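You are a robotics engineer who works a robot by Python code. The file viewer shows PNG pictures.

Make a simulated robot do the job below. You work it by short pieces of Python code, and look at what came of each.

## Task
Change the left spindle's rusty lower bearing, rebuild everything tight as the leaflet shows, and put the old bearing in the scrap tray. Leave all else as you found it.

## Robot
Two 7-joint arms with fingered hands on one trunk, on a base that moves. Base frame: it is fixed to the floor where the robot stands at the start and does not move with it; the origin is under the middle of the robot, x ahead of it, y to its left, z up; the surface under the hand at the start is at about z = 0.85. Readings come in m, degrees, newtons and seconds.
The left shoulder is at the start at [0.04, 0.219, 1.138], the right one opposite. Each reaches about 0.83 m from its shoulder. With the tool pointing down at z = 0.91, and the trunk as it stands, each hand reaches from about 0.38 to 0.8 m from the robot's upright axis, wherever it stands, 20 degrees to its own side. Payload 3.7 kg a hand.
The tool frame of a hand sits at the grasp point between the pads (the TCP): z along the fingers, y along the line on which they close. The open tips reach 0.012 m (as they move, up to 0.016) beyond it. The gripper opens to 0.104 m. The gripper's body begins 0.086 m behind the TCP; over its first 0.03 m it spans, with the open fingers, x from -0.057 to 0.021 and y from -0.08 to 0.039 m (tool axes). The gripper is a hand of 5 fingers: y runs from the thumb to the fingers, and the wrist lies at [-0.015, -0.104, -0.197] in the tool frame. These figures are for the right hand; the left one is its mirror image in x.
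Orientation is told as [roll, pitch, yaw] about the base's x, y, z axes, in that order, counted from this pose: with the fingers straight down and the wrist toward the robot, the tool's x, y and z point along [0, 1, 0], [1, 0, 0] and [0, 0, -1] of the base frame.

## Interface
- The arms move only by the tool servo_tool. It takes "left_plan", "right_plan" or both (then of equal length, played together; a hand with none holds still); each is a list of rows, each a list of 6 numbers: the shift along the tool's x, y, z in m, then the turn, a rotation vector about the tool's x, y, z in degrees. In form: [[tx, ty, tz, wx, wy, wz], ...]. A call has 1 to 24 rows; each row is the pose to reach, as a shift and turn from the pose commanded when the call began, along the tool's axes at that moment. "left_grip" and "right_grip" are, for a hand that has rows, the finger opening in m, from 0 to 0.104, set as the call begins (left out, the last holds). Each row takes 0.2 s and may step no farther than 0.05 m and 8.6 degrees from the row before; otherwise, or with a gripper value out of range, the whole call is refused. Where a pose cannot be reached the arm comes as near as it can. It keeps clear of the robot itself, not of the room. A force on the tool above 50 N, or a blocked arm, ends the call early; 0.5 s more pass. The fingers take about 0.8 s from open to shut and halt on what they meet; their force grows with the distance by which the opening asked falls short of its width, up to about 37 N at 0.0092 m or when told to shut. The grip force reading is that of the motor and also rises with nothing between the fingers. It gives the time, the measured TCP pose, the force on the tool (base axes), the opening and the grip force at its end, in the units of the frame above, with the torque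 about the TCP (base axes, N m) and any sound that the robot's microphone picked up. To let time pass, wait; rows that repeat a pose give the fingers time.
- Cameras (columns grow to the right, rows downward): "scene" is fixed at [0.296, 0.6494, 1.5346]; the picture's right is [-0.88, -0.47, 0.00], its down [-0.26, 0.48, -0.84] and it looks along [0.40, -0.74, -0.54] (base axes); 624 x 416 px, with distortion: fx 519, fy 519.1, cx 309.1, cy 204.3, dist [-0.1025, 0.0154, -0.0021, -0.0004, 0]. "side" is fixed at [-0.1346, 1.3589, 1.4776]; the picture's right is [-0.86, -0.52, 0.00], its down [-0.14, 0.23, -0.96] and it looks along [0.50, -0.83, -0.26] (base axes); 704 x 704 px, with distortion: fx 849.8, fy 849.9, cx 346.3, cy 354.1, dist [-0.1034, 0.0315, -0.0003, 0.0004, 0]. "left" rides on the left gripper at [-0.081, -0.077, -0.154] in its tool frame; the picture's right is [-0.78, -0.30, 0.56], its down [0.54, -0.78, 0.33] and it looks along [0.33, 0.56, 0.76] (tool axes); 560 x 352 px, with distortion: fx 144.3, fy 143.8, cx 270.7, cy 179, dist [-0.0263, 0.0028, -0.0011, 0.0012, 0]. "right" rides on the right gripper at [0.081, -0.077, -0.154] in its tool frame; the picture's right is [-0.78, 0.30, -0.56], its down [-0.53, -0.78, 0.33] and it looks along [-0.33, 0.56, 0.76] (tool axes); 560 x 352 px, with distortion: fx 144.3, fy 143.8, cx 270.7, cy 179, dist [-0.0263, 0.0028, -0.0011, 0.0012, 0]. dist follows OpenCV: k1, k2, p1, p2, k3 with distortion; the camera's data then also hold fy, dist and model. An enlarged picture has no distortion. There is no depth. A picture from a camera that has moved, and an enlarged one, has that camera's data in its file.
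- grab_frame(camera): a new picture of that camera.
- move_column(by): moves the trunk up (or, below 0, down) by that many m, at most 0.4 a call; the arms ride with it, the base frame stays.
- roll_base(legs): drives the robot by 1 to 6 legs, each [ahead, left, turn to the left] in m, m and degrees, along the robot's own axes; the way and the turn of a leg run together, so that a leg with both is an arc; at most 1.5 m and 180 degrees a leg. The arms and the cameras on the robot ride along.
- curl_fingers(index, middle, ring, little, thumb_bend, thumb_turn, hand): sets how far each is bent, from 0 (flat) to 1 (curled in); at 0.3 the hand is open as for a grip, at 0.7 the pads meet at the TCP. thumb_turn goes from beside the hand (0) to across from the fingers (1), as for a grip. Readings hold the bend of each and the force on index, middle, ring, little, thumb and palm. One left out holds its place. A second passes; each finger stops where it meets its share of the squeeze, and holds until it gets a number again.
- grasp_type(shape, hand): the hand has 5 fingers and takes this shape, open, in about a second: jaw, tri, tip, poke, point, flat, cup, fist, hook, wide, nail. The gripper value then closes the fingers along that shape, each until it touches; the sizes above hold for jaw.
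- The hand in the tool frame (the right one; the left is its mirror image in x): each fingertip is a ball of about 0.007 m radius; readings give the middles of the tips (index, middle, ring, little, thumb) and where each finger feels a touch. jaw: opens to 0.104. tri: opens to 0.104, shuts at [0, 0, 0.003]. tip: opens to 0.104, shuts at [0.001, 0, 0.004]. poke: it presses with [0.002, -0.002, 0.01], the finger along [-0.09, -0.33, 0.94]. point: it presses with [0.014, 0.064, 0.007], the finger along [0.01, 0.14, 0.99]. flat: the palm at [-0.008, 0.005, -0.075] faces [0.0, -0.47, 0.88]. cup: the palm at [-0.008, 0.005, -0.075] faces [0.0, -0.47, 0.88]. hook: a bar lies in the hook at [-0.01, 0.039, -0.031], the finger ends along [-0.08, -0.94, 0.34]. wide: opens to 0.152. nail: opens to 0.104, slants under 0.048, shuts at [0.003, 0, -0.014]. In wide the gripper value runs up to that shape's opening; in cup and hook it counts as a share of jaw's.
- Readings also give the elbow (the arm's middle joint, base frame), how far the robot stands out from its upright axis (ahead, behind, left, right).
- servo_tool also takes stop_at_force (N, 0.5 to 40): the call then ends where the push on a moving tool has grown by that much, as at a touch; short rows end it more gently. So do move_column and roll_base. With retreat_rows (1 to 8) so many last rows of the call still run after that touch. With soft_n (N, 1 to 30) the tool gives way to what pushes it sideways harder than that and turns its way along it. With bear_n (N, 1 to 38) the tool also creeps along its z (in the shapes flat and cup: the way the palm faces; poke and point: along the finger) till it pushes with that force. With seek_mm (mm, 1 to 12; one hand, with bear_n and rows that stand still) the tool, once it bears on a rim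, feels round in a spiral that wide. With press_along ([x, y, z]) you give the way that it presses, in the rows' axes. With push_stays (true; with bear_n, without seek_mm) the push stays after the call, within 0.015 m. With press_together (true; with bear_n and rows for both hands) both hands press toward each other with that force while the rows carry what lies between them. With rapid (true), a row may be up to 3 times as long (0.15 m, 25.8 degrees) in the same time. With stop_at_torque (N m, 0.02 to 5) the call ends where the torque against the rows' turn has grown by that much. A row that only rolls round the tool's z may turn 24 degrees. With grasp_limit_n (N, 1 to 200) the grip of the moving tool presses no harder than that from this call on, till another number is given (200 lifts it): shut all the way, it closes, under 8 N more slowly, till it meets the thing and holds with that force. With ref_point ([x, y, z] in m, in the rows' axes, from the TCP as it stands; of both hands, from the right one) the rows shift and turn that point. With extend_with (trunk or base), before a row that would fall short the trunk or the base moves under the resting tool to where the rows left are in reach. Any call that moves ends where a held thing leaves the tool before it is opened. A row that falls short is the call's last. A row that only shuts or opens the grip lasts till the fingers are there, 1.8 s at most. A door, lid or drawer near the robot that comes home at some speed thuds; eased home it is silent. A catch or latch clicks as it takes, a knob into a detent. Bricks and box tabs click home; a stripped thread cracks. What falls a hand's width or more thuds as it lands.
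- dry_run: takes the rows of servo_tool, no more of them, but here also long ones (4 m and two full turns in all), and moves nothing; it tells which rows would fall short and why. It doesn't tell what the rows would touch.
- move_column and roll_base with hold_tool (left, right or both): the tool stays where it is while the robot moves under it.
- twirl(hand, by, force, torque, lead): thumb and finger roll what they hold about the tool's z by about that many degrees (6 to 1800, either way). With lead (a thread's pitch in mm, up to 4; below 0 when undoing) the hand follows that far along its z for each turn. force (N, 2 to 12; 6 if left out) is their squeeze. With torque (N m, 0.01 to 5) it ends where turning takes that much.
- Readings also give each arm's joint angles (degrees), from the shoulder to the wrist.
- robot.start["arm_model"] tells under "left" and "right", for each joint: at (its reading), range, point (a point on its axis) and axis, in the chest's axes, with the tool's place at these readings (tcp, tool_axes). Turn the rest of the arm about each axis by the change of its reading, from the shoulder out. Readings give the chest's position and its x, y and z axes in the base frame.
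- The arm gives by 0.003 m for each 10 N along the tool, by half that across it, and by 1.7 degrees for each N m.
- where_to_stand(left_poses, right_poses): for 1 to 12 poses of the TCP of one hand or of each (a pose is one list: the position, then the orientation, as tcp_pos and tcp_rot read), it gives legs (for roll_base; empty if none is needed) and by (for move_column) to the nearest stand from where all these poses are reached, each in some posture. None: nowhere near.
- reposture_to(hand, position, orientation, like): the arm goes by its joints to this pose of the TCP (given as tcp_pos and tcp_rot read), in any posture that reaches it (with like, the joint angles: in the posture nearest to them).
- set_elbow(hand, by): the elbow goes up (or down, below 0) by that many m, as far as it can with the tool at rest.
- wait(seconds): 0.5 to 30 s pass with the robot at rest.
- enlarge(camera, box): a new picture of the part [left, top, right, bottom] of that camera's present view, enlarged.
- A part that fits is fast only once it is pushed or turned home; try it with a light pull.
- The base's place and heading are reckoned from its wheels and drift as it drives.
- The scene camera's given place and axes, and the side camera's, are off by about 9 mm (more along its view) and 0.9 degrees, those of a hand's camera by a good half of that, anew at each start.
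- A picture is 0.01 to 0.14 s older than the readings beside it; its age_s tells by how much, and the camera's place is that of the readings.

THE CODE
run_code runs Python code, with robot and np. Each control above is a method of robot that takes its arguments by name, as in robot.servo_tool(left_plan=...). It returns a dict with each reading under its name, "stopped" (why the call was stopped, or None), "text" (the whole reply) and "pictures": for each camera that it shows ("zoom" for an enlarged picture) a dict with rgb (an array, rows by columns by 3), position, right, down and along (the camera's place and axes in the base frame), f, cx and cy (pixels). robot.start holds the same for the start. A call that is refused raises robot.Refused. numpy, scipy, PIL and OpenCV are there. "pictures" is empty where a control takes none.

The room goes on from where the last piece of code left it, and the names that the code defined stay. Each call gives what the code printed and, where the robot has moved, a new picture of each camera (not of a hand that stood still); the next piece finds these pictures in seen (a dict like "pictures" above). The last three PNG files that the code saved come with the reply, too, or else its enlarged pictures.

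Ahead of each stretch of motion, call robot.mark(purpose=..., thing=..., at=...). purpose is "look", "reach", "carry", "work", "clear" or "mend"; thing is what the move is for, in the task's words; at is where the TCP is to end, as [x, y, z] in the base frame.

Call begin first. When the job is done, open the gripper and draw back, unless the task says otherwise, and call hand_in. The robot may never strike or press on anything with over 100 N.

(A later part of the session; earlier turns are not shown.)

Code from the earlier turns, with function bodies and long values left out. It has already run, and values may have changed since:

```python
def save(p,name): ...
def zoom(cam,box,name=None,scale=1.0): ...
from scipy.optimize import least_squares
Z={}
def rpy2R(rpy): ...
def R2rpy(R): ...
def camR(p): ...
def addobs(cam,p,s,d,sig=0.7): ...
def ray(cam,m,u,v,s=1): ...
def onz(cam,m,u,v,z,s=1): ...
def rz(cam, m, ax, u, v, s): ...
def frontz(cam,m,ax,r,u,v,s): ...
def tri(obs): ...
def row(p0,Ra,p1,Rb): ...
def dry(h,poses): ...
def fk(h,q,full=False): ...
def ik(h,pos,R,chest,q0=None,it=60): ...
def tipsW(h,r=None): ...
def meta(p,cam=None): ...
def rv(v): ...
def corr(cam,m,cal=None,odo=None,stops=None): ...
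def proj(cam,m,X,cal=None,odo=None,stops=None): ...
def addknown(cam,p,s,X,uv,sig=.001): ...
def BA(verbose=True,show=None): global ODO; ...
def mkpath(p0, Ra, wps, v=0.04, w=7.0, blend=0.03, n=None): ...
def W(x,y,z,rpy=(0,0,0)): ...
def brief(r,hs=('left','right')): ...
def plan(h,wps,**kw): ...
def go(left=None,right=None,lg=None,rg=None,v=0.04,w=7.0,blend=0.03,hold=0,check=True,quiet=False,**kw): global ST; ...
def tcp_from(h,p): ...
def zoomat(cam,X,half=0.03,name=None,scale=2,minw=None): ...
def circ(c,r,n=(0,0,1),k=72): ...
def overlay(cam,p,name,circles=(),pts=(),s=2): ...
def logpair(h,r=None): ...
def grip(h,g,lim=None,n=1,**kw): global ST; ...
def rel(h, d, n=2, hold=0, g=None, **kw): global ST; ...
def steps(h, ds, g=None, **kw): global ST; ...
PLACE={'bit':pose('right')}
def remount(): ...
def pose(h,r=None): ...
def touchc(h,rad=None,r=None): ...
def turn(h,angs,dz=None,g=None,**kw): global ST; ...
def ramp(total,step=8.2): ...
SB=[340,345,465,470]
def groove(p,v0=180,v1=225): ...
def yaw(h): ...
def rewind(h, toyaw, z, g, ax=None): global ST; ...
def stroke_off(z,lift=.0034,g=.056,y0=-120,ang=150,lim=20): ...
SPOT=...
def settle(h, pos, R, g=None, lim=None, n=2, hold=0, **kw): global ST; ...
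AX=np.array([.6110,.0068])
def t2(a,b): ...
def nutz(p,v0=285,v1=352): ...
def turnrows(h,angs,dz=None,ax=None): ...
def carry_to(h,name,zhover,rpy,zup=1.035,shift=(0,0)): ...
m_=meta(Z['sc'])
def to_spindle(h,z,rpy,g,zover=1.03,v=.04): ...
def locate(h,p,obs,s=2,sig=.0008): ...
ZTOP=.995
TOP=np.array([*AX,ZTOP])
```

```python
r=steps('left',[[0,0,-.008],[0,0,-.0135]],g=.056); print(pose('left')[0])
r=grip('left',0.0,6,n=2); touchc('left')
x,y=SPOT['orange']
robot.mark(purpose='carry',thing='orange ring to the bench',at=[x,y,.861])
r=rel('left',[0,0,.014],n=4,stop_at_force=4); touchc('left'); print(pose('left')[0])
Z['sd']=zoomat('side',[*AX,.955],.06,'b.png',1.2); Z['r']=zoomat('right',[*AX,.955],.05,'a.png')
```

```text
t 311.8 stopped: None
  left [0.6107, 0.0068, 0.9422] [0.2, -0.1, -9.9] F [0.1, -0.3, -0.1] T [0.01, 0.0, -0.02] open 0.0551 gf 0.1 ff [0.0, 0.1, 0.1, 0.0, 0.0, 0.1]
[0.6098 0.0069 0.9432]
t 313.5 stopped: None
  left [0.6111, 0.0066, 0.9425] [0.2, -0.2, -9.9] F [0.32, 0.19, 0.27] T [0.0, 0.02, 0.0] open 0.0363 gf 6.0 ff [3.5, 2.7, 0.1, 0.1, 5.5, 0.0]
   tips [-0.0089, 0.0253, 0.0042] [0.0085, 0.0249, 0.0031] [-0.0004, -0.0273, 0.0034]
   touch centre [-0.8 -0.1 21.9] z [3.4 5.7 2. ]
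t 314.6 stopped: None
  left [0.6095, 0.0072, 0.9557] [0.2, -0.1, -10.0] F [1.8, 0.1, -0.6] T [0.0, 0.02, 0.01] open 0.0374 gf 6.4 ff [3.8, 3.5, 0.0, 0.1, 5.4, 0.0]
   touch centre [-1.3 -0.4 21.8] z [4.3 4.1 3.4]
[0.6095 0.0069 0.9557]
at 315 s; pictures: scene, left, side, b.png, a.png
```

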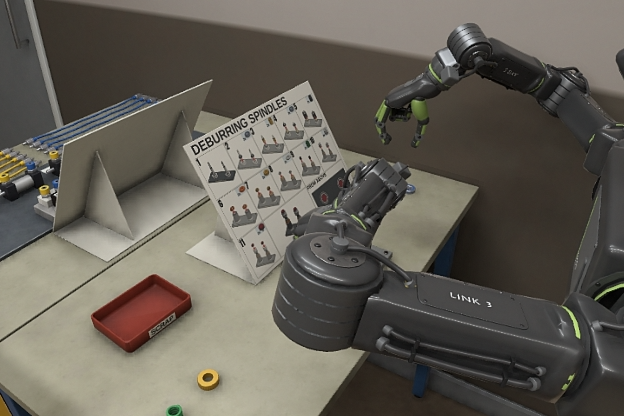

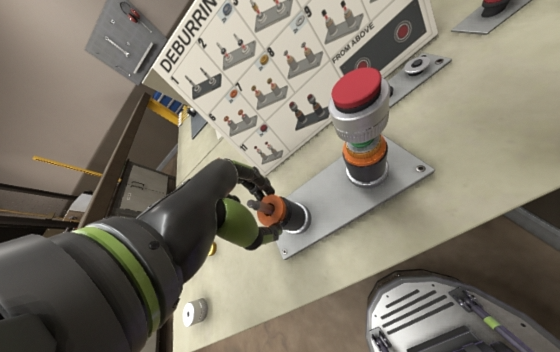

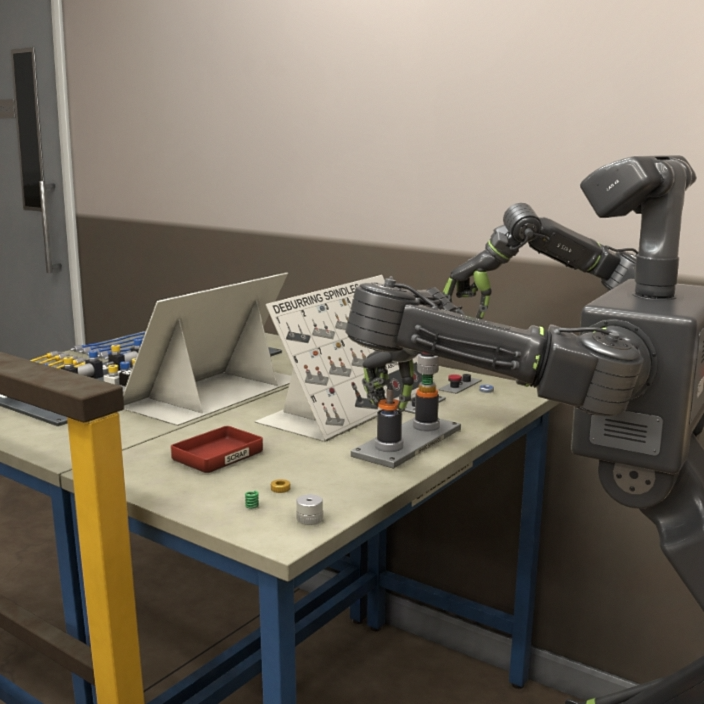

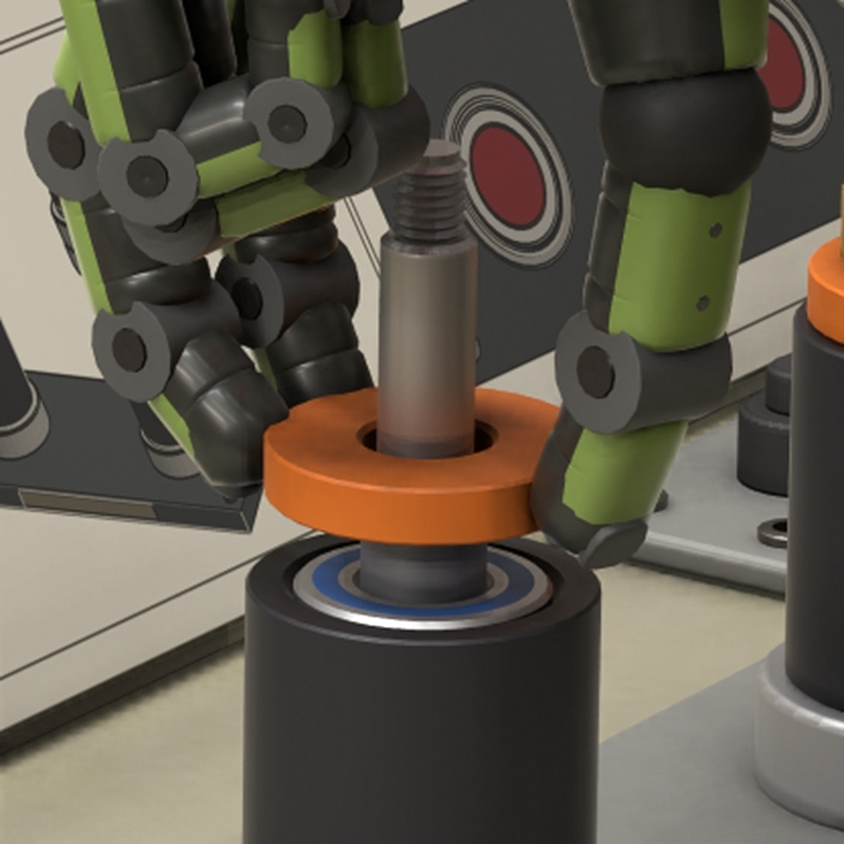

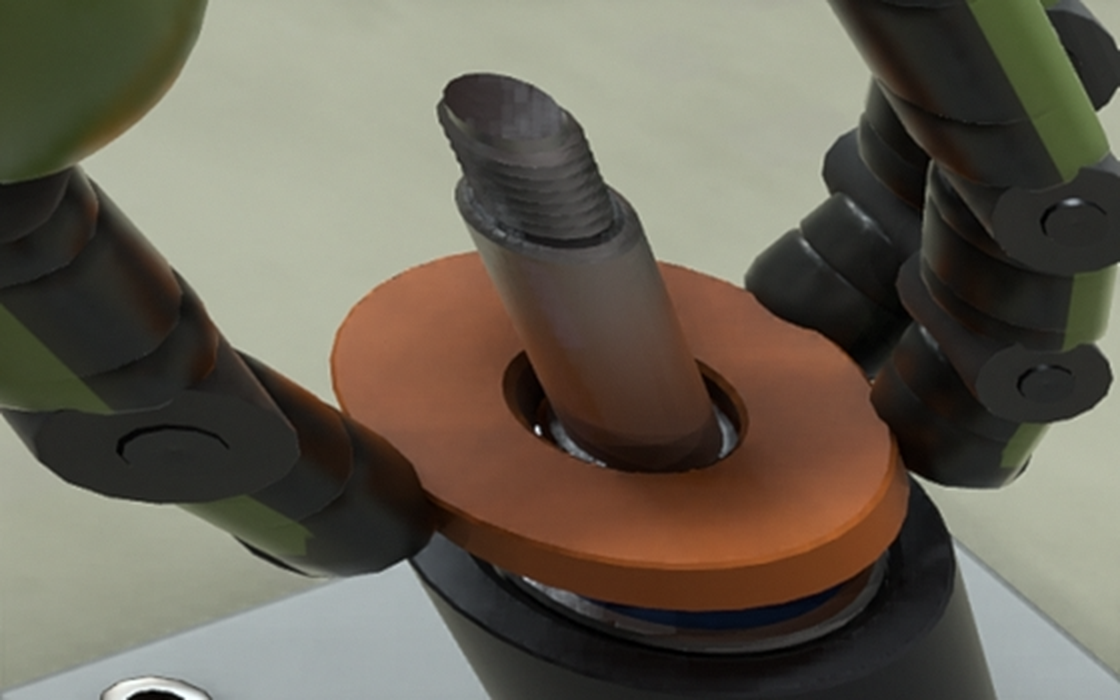

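```python
r=carry_to('left','orange',.872,(0,0,-10),zup=1.02,shift=(.0008,0)); touchc('left')
r=rel('left',[0,0,-.015],n=4,stop_at_force=1.5)
PLACE['orange']=pose('left'); print(PLACE['orange'][0])
Z['s']=zoomat('side',[[*SPOT['orange'],.87]],.06,'b.png',1.2); Z['r']=zoomat('right',[*AX,.935],.05,'a.png')
```

```text
t 317.4 stopped: None
  left [0.688, 0.1848, 0.8703] [0.1, 0.0, -10.0] F [0.2, -0.4, -0.3] T [0.02, -0.02, 0.01] open 0.0365 gf 6.2 ff [3.0, 2.8, 0.0, 0.0, 5.4, 0.0]
   touch centre [-2.3 -0.4 22. ] z [3.9 4.  3.6]
t 318.8 stopped: stopped in row 4 (left hand): the force on the tool changed by as much as was asked; the commanded pose now lies on the row's line, as far along as the tool got
  left [0.6897, 0.1861, 0.8621] [0.0, 0.1, -9.9] F [0.3, 0.2, 1.0] T [0.01, 0.02, 0.01] open 0.0364 gf 6.0 ff [3.3, 2.4, 0.0, 0.1, 6.6, 0.0]
[0.6894 0.1857 0.8624]
at 319 s; pictures: scene, left, side, b.png, a.png
```

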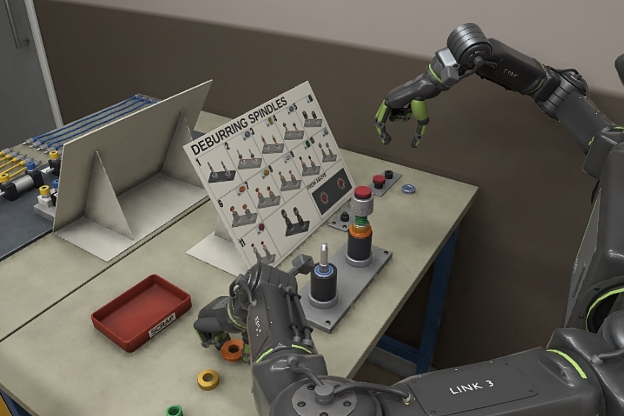

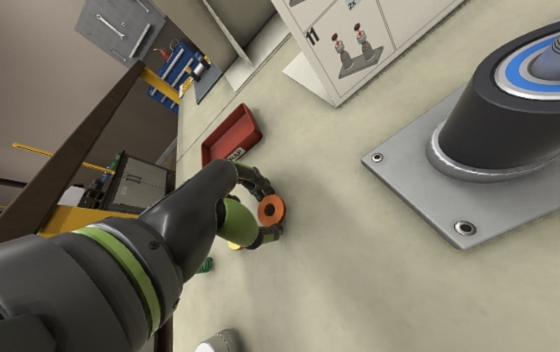

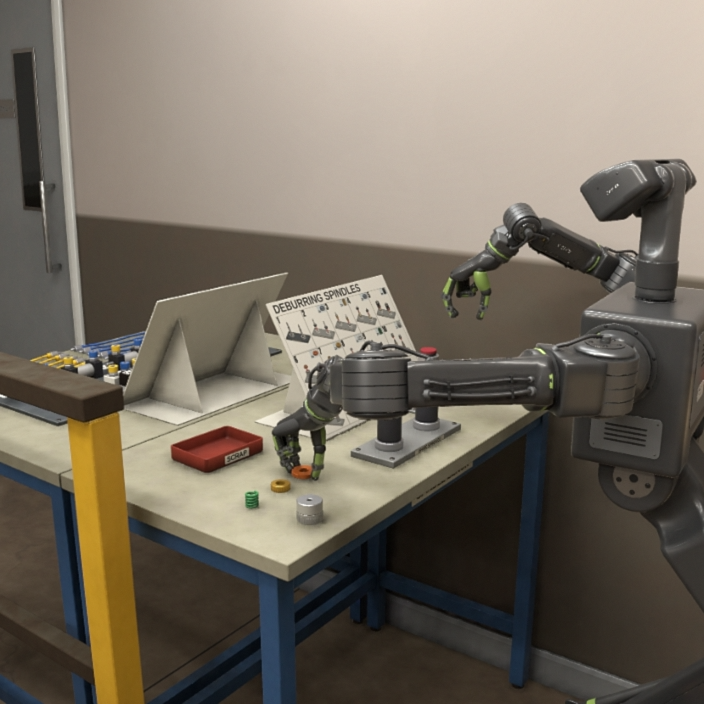

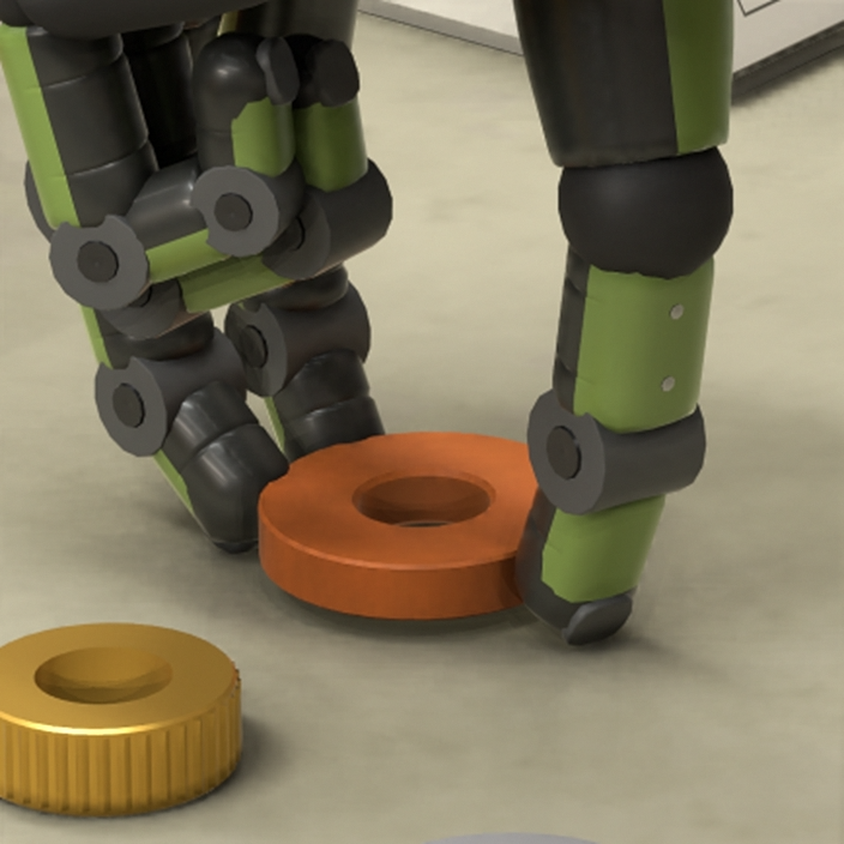

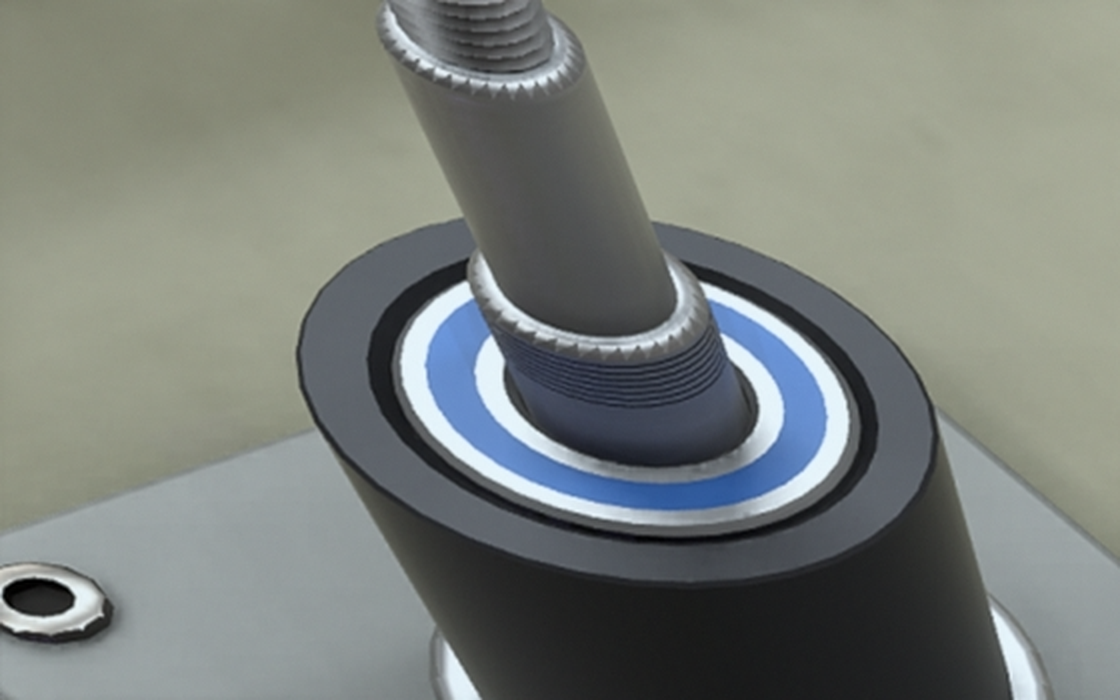

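```python
robot.mark(purpose='clear',thing='orange ring',at=[.69,.185,.95])
r=grip('left',.06)
Z['s']=zoomat('side',[[*SPOT['orange'],.87]],.06,'c.png',1.0)
robot.mark(purpose='reach',thing='black housing',at=[AX[0],AX[1],.930])
r=to_spindle('left',.945,(0,0,-10),.068); logpair('left')
p_,R=pose('left'); print(p_)
r=steps('left',[[AX[0]-p_[0],AX[1]-p_[1],-.007],[AX[0]-p_[0],AX[1]-p_[1],.930-p_[2]]],g=.06,stop_at_force=4)
r=grip('left',0.0,14,n=2); touchc('left'); print(pose('left')[0])
Z['sd']=zoomat('side',[*AX,.965],.08,'b.png',1.2); Z['r']=zoomat('right',[*AX,.975],.07,'a.png')
```

```text
t 320.2 stopped: None
  left [0.6897, 0.186, 0.8621] [0.0, 0.0, -9.9] F [0.06, 0.13, 0.67] T [-0.03, 0.0, 0.01] open 0.0626 gf 6.1 ff [0.2, 0.5, 0.0, 0.0, 0.1, 0.0]
   tips [-0.0091, 0.0379, 0.0036] [0.0093, 0.0365, 0.004] [0.0, -0.0382, 0.0025]
t 323.1 stopped: None
  left [0.6114, 0.0049, 0.9461] [0.0, 0.0, -9.9] F [0.2, -0.3, 0.2] T [-0.02, -0.01, -0.01] open 0.0679 gf 0.0 ff [0.0, 0.0, 0.0, 0.0, 0.1, 0.0]
[0.6102 0.0048 0.9469]
t 324.2 stopped: None
  left [0.6117, 0.0072, 0.9298] [0.1, 0.1, -9.9] F [0.0, -0.5, -0.3] T [-0.01, -0.02, -0.01] open 0.0601 gf 0.1 ff [0.0, 0.0, 0.1, 0.0, 0.0, 0.1]
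t 325.7 stopped: None
  left [0.6114, 0.0071, 0.9296] [0.1, 0.0, -9.9] F [-0.17, 0.13, -0.04] T [0.01, 0.0, -0.05] open 0.0407 gf 14.1 ff [5.8, 5.8, 0.0, 0.0, 12.2, 0.1]
   tips [-0.0091, 0.0259, 0.0044] [0.0092, 0.0262, 0.0028] [-0.0002, -0.029, 0.0023]
   touch centre [-2.8 -0.8 23.5] z [4.7 3.4 3.2]
[0.6114 0.0075 0.9295]
at 326 s; pictures: scene, left, side, c.png, b.png, a.png
```

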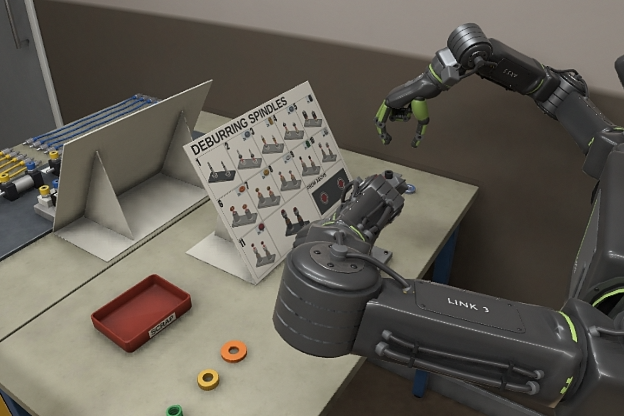

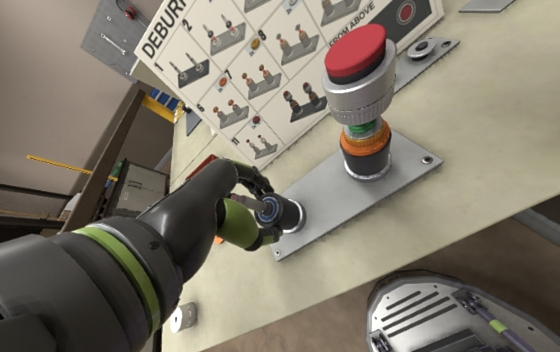

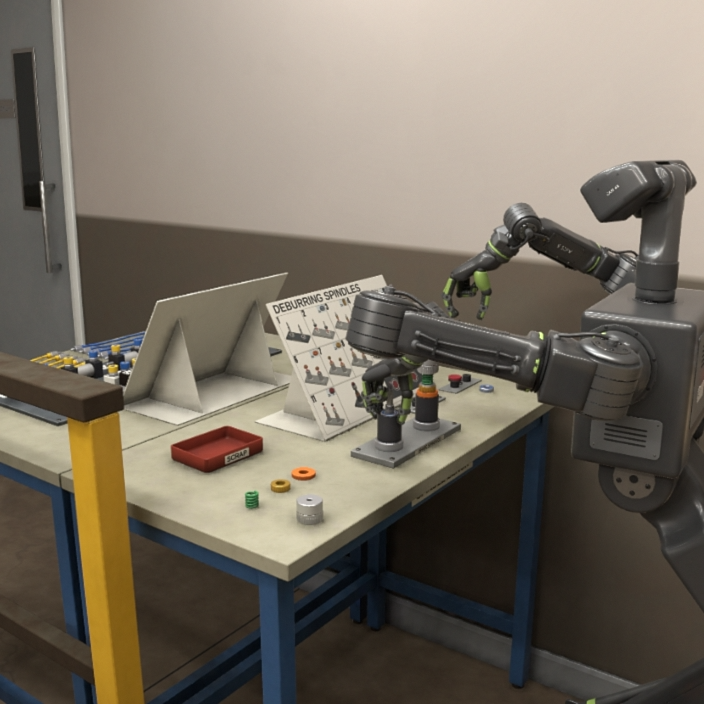

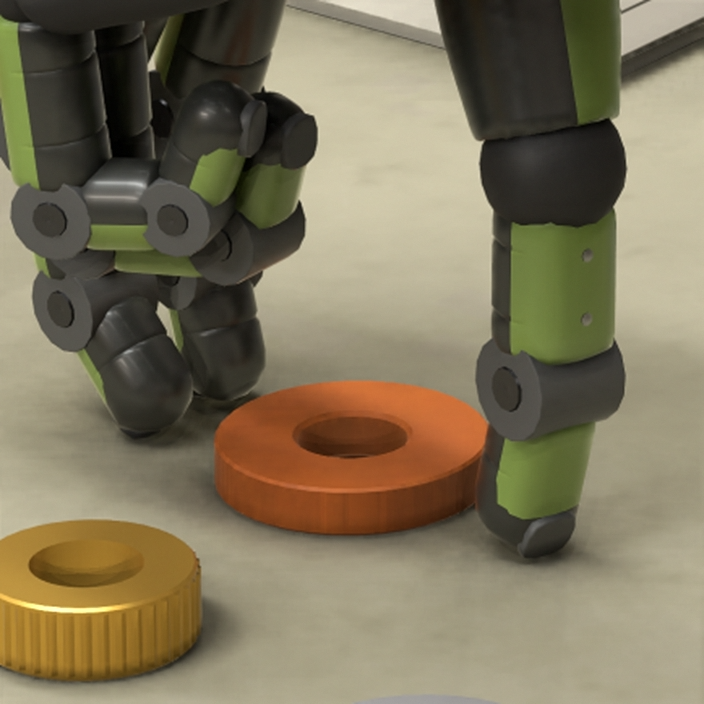

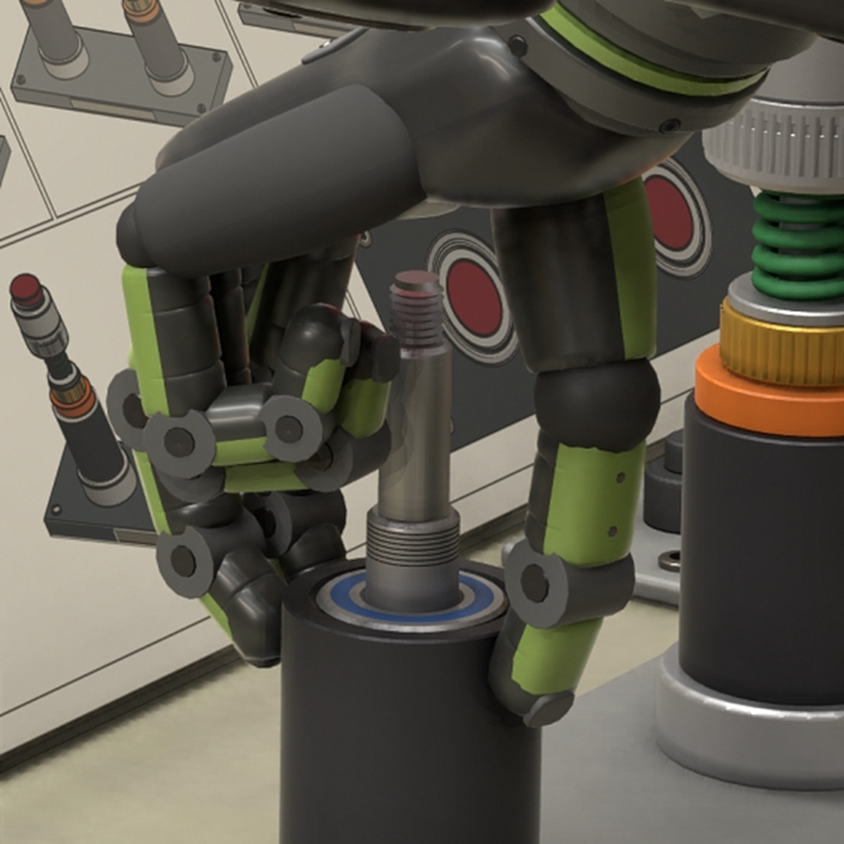

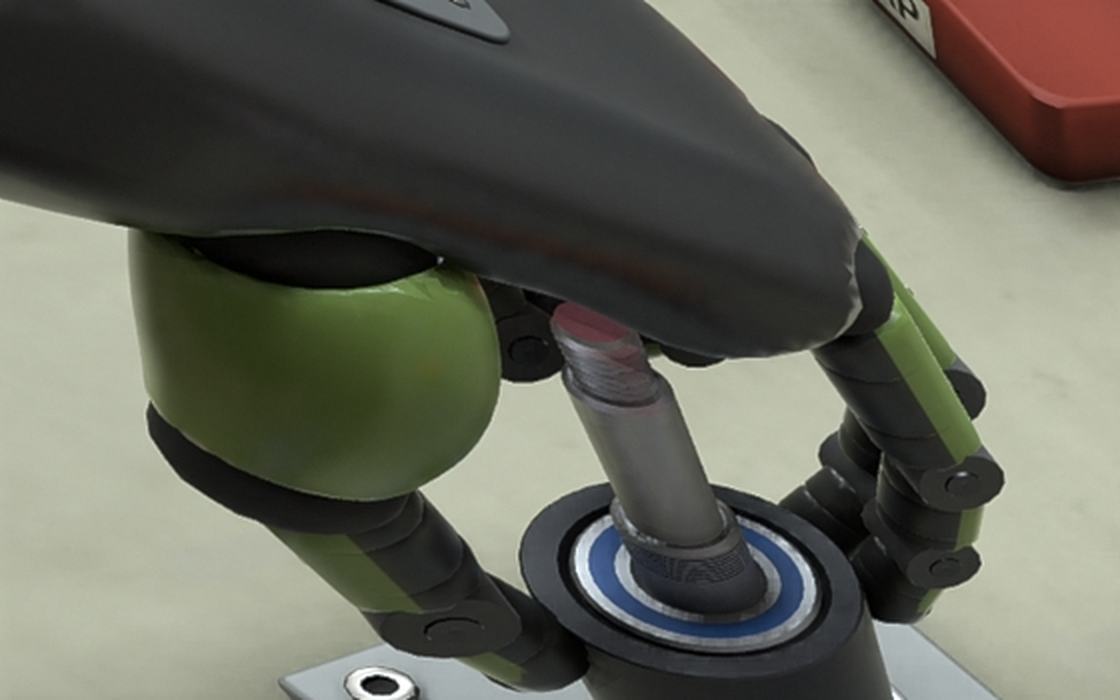

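```python
x,y=SPOT['housing']
robot.mark(purpose='carry',thing='black housing to the bench',at=[x,y,.902])
r=rel('left',[0,0,.06],n=8,stop_at_force=6); touchc('left'); print(pose('left')[0])
Z['sd']=zoom('side',SB,'b.png',1.5); Z['r']=zoomat('right',[*AX,.91],.05,'a.png')
```

```text
t 328.5 stopped: None
  left [0.6137, 0.0088, 0.9887] [0.1, 0.0, -9.9] F [-0.2, -0.4, -3.8] T [0.0, -0.02, 0.02] open 0.0402 gf 14.1 ff [6.2, 6.3, 0.1, 0.0, 12.1, 0.0]
   touch centre [-3.8 -0.1 23.9] z [4.1 3.  2.6]
[0.6136 0.0091 0.9901]
at 328 s; pictures: scene, left, side, b.png, a.png
```

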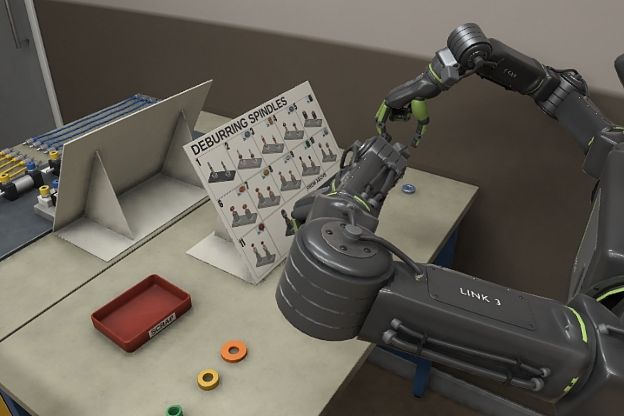

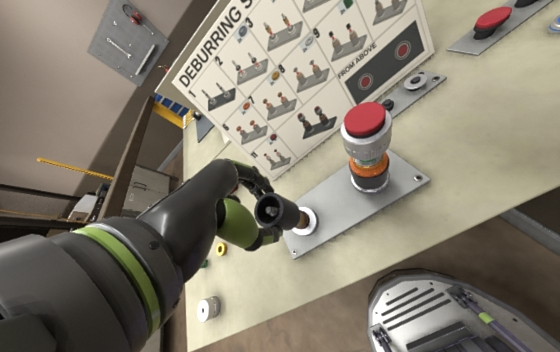

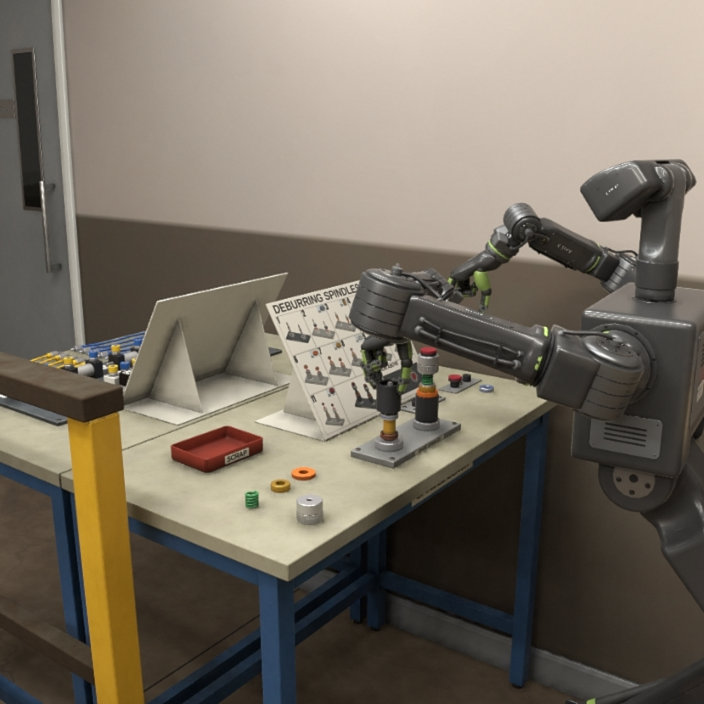

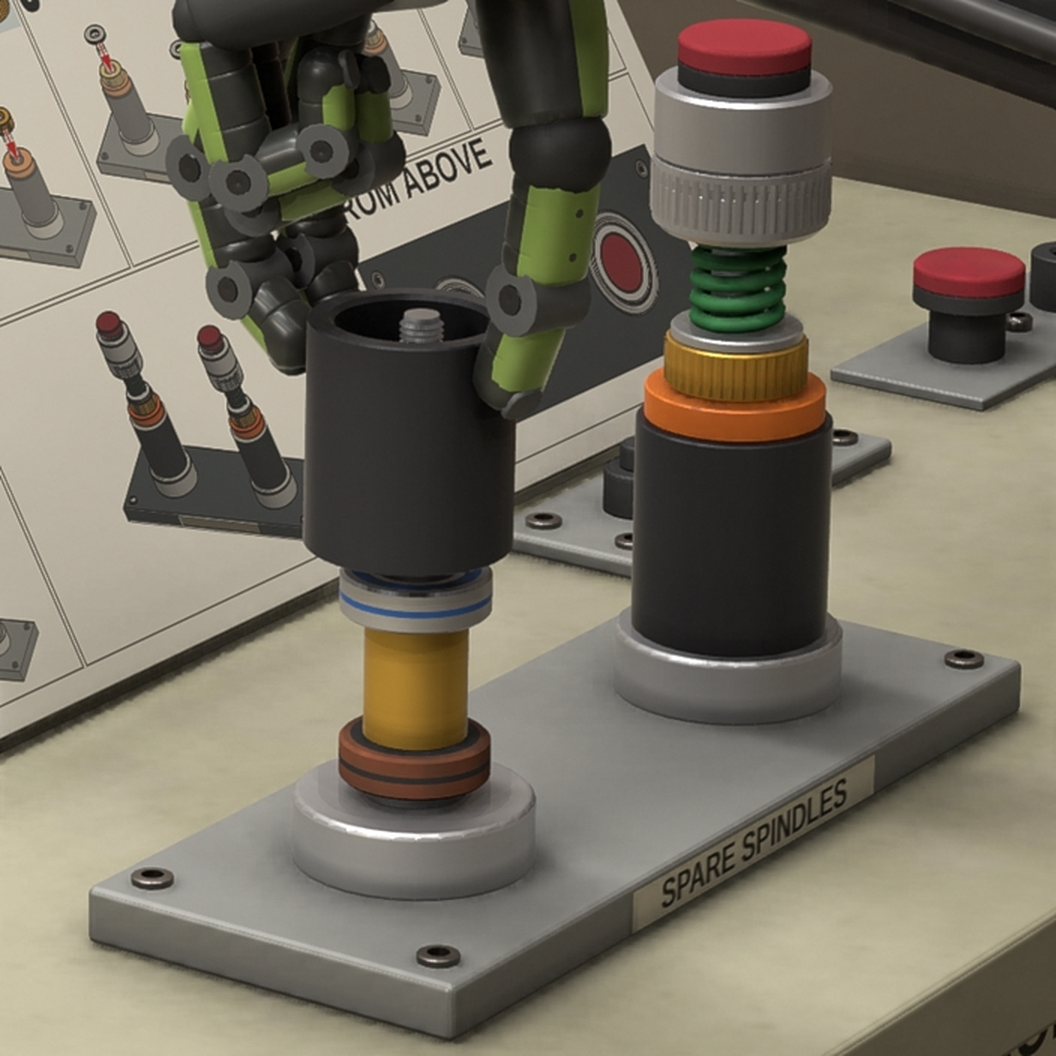

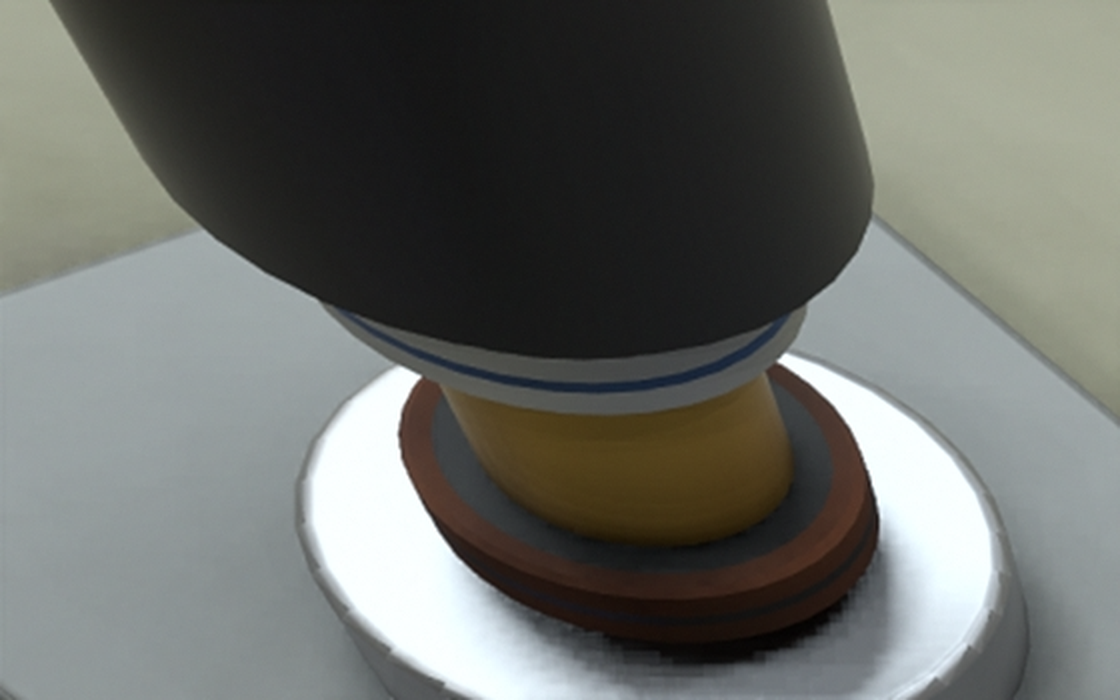

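```python
BREF=Z['sd']
r=carry_to('left','housing',.913,(0,0,-10),zup=1.07,shift=(-.002,-.0015)); touchc('left')
r=rel('left',[0,0,-.017],n=4,stop_at_force=3.5)
PLACE['housing']=pose('left'); print(PLACE['housing'][0])
Z['s']=zoomat('side',[[*SPOT['housing'],.88]],.07,'b.png',1.0); Z['r']=zoomat('right',[[*AX,.89],[*AX,.97]],.035,'a.png')
m_=meta(BREF)
print('upper top',frontz('side',m_,TOP,.017,416,594,1.5),'bottom',frontz('side',m_,TOP,.0172,416,633,1.5),'D',rz('side',m_,TOP,340,595,1.5)[0]+rz('side',m_,TOP,492,595,1.5)[0])
print('spacer D',rz('side',m_,TOP,364,690,1.5)[0]+rz('side',m_,TOP,467,690,1.5)[0],'bottom',frontz('side',m_,TOP,.012,415,750,1.5))
print('lower top',frontz('side',m_,TOP,.017,415,762,1.5),'bottom',frontz('side',m_,TOP,.0172,415,800,1.5),'flange top',frontz('side',m_,TOP,.027,415,832,1.5))
```

```text
t 331.9 stopped: None
  left [0.5768, 0.2329, 0.912] [-0.1, 0.1, -10.0] F [0.2, 0.2, -3.6] T [0.01, -0.02, 0.0] open 0.04 gf 13.8 ff [6.4, 6.0, 0.0, 0.1, 12.2, 0.0]
   touch centre [-2.  -0.8 23.5] z [3.7 2.3 3. ]
t 333.4 stopped: stopped in row 4 (left hand): the force on the tool changed by as much as was asked; the commanded pose now lies on the row's line, as far along as the tool got
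  left [0.5746, 0.2339, 0.8988] [-0.1, 0.1, -10.0] F [0.4, -0.2, -1.7] T [0.03, -0.02, -0.02] open 0.04 gf 14.3 ff [6.5, 6.5, 0.0, 0.1, 12.5, 0.0]
[0.5748 0.2339 0.8994]
upper top 0.9338893230673281 bottom 0.9246395964384493 D 0.03464007873363388
spacer D 0.023560931733843875 bottom 0.8945430358366183
lower top 0.8935260457707227 bottom 0.8843998870320539 flange top 0.8804487794440606
at 333 s; pictures: scene, left, side, b.png, a.png
```

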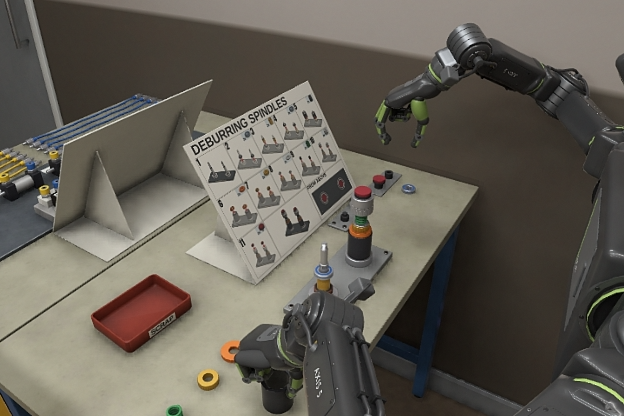

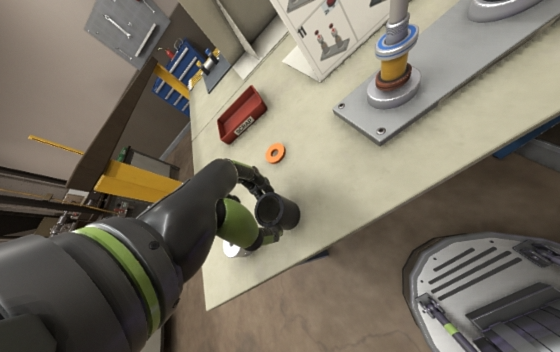

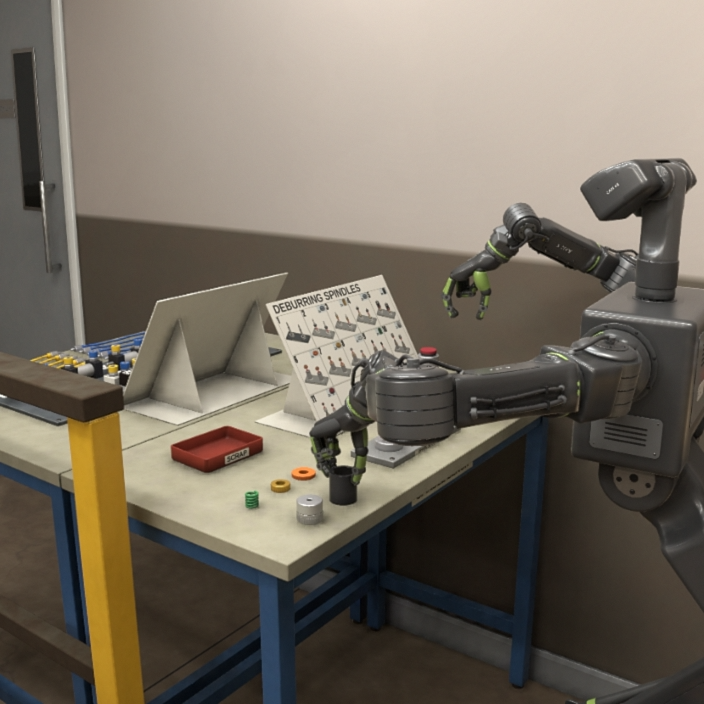

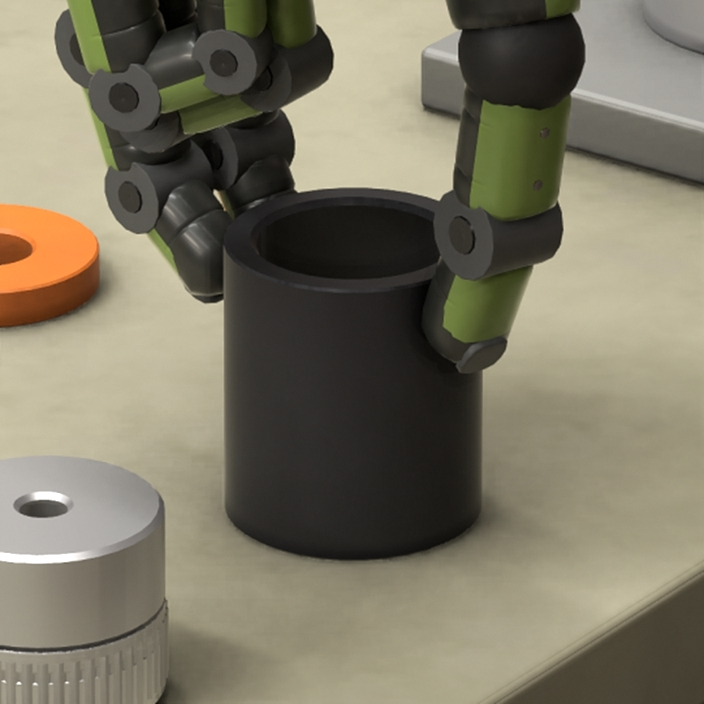

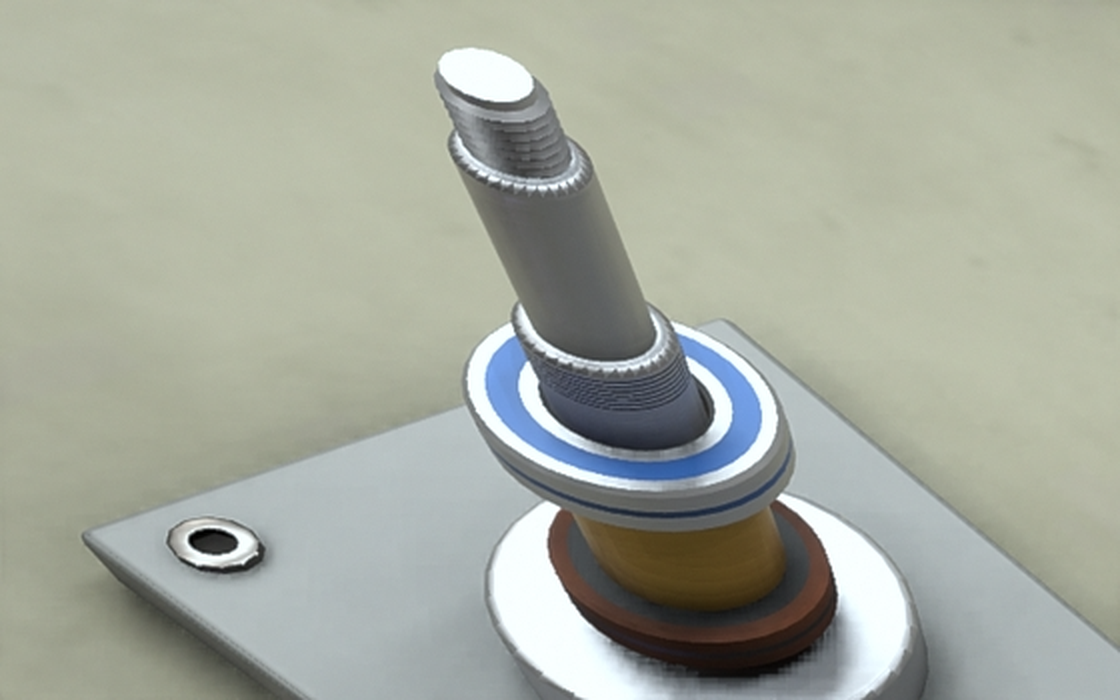

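```python
SPOT['upper']=(.75,.12); SPOT['spacer']=(.585,.125)
robot.mark(purpose='clear',thing='black housing',at=[.575,.234,.98])
r=grip('left',.064)
robot.mark(purpose='reach',thing='upper bearing',at=[AX[0],AX[1],.9335])
r=to_spindle('left',.948,(0,0,-10),.064); logpair('left')
p_,R=pose('left'); print(p_)
r=steps('left',[[AX[0]-p_[0],AX[1]-p_[1],-.007],[AX[0]-p_[0],AX[1]-p_[1],.9335-p_[2]]],g=.048)
r=grip('left',0.0,14,n=2); touchc('left'); print(pose('left')[0])
x,y=SPOT['upper']
robot.mark(purpose='work',thing='upper bearing: pull it off its seat',at=[AX[0],AX[1],.955])
r=rel('left',[0,0,.02],n=6,stop_at_force=8); touchc('left'); print(pose('left')[0])
Z['sd']=zoomat('side',[*AX,.94],.06,'b.png',1.2); Z['l']=zoomat('left',[*AX,.95],.04,'a.png')
```

```text
t 334.9 stopped: None
  left [0.575, 0.2319, 0.9] [-0.1, 0.1, -10.0] F [0.06, 0.22, -0.55] T [0.0, -0.01, 0.01] open 0.0623 gf 0.2 ff [0.0, 0.0, 0.1, 0.0, 0.0, 0.1]
   tips [-0.0088, 0.0377, 0.0028] [0.0092, 0.0389, 0.0028] [-0.0004, -0.04, 0.0033]
t 338.5 stopped: None
  left [0.609, 0.006, 0.9468] [0.0, 0.1, -10.0] F [0.2, 0.1, -1.1] T [0.02, 0.0, -0.02] open 0.0623 gf 0.1 ff [0.0, 0.1, 0.0, 0.1, 0.0, 0.0]
[0.609  0.0056 0.9466]
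t 339.4 stopped: None
  left [0.6114, 0.0075, 0.9331] [0.0, 0.1, -10.0] F [-0.4, 0.3, 0.2] T [0.03, 0.02, 0.01] open 0.0451 gf 0.0 ff [0.0, 0.0, 0.1, 0.1, 0.0, 0.0]
t 340.9 stopped: None
  left [0.6113, 0.0073, 0.9332] [0.0, 0.1, -10.0] F [0.44, 0.11, 0.24] T [0.02, -0.04, 0.0] open 0.0283 gf 9.3 ff [3.7, 2.1, 0.0, 0.0, 5.4, 0.0]
   tips [-0.0095, 0.0199, 0.0035] [0.0093, 0.0199, 0.0037] [0.0002, -0.0245, 0.0033]
   touch centre [-0.2 -0.3 17.3] z [3.7 3.3 3.3]
[0.6112 0.007  0.9331]
t 342.4 stopped: None
  left [0.6122, 0.0073, 0.9539] [0.0, 0.1, -10.0] F [0.4, -0.3, -0.9] T [0.0, 0.01, 0.01] open 0.0277 gf 10.0 ff [5.3, 3.1, 0.0, 0.0, 8.7, 0.0]
   touch centre [-1.2 -0.9 17.3] z [3.8 4.7 2.9]
[0.6121 0.0076 0.954 ]
at 342 s; pictures: scene, left, side, b.png, a.png
```

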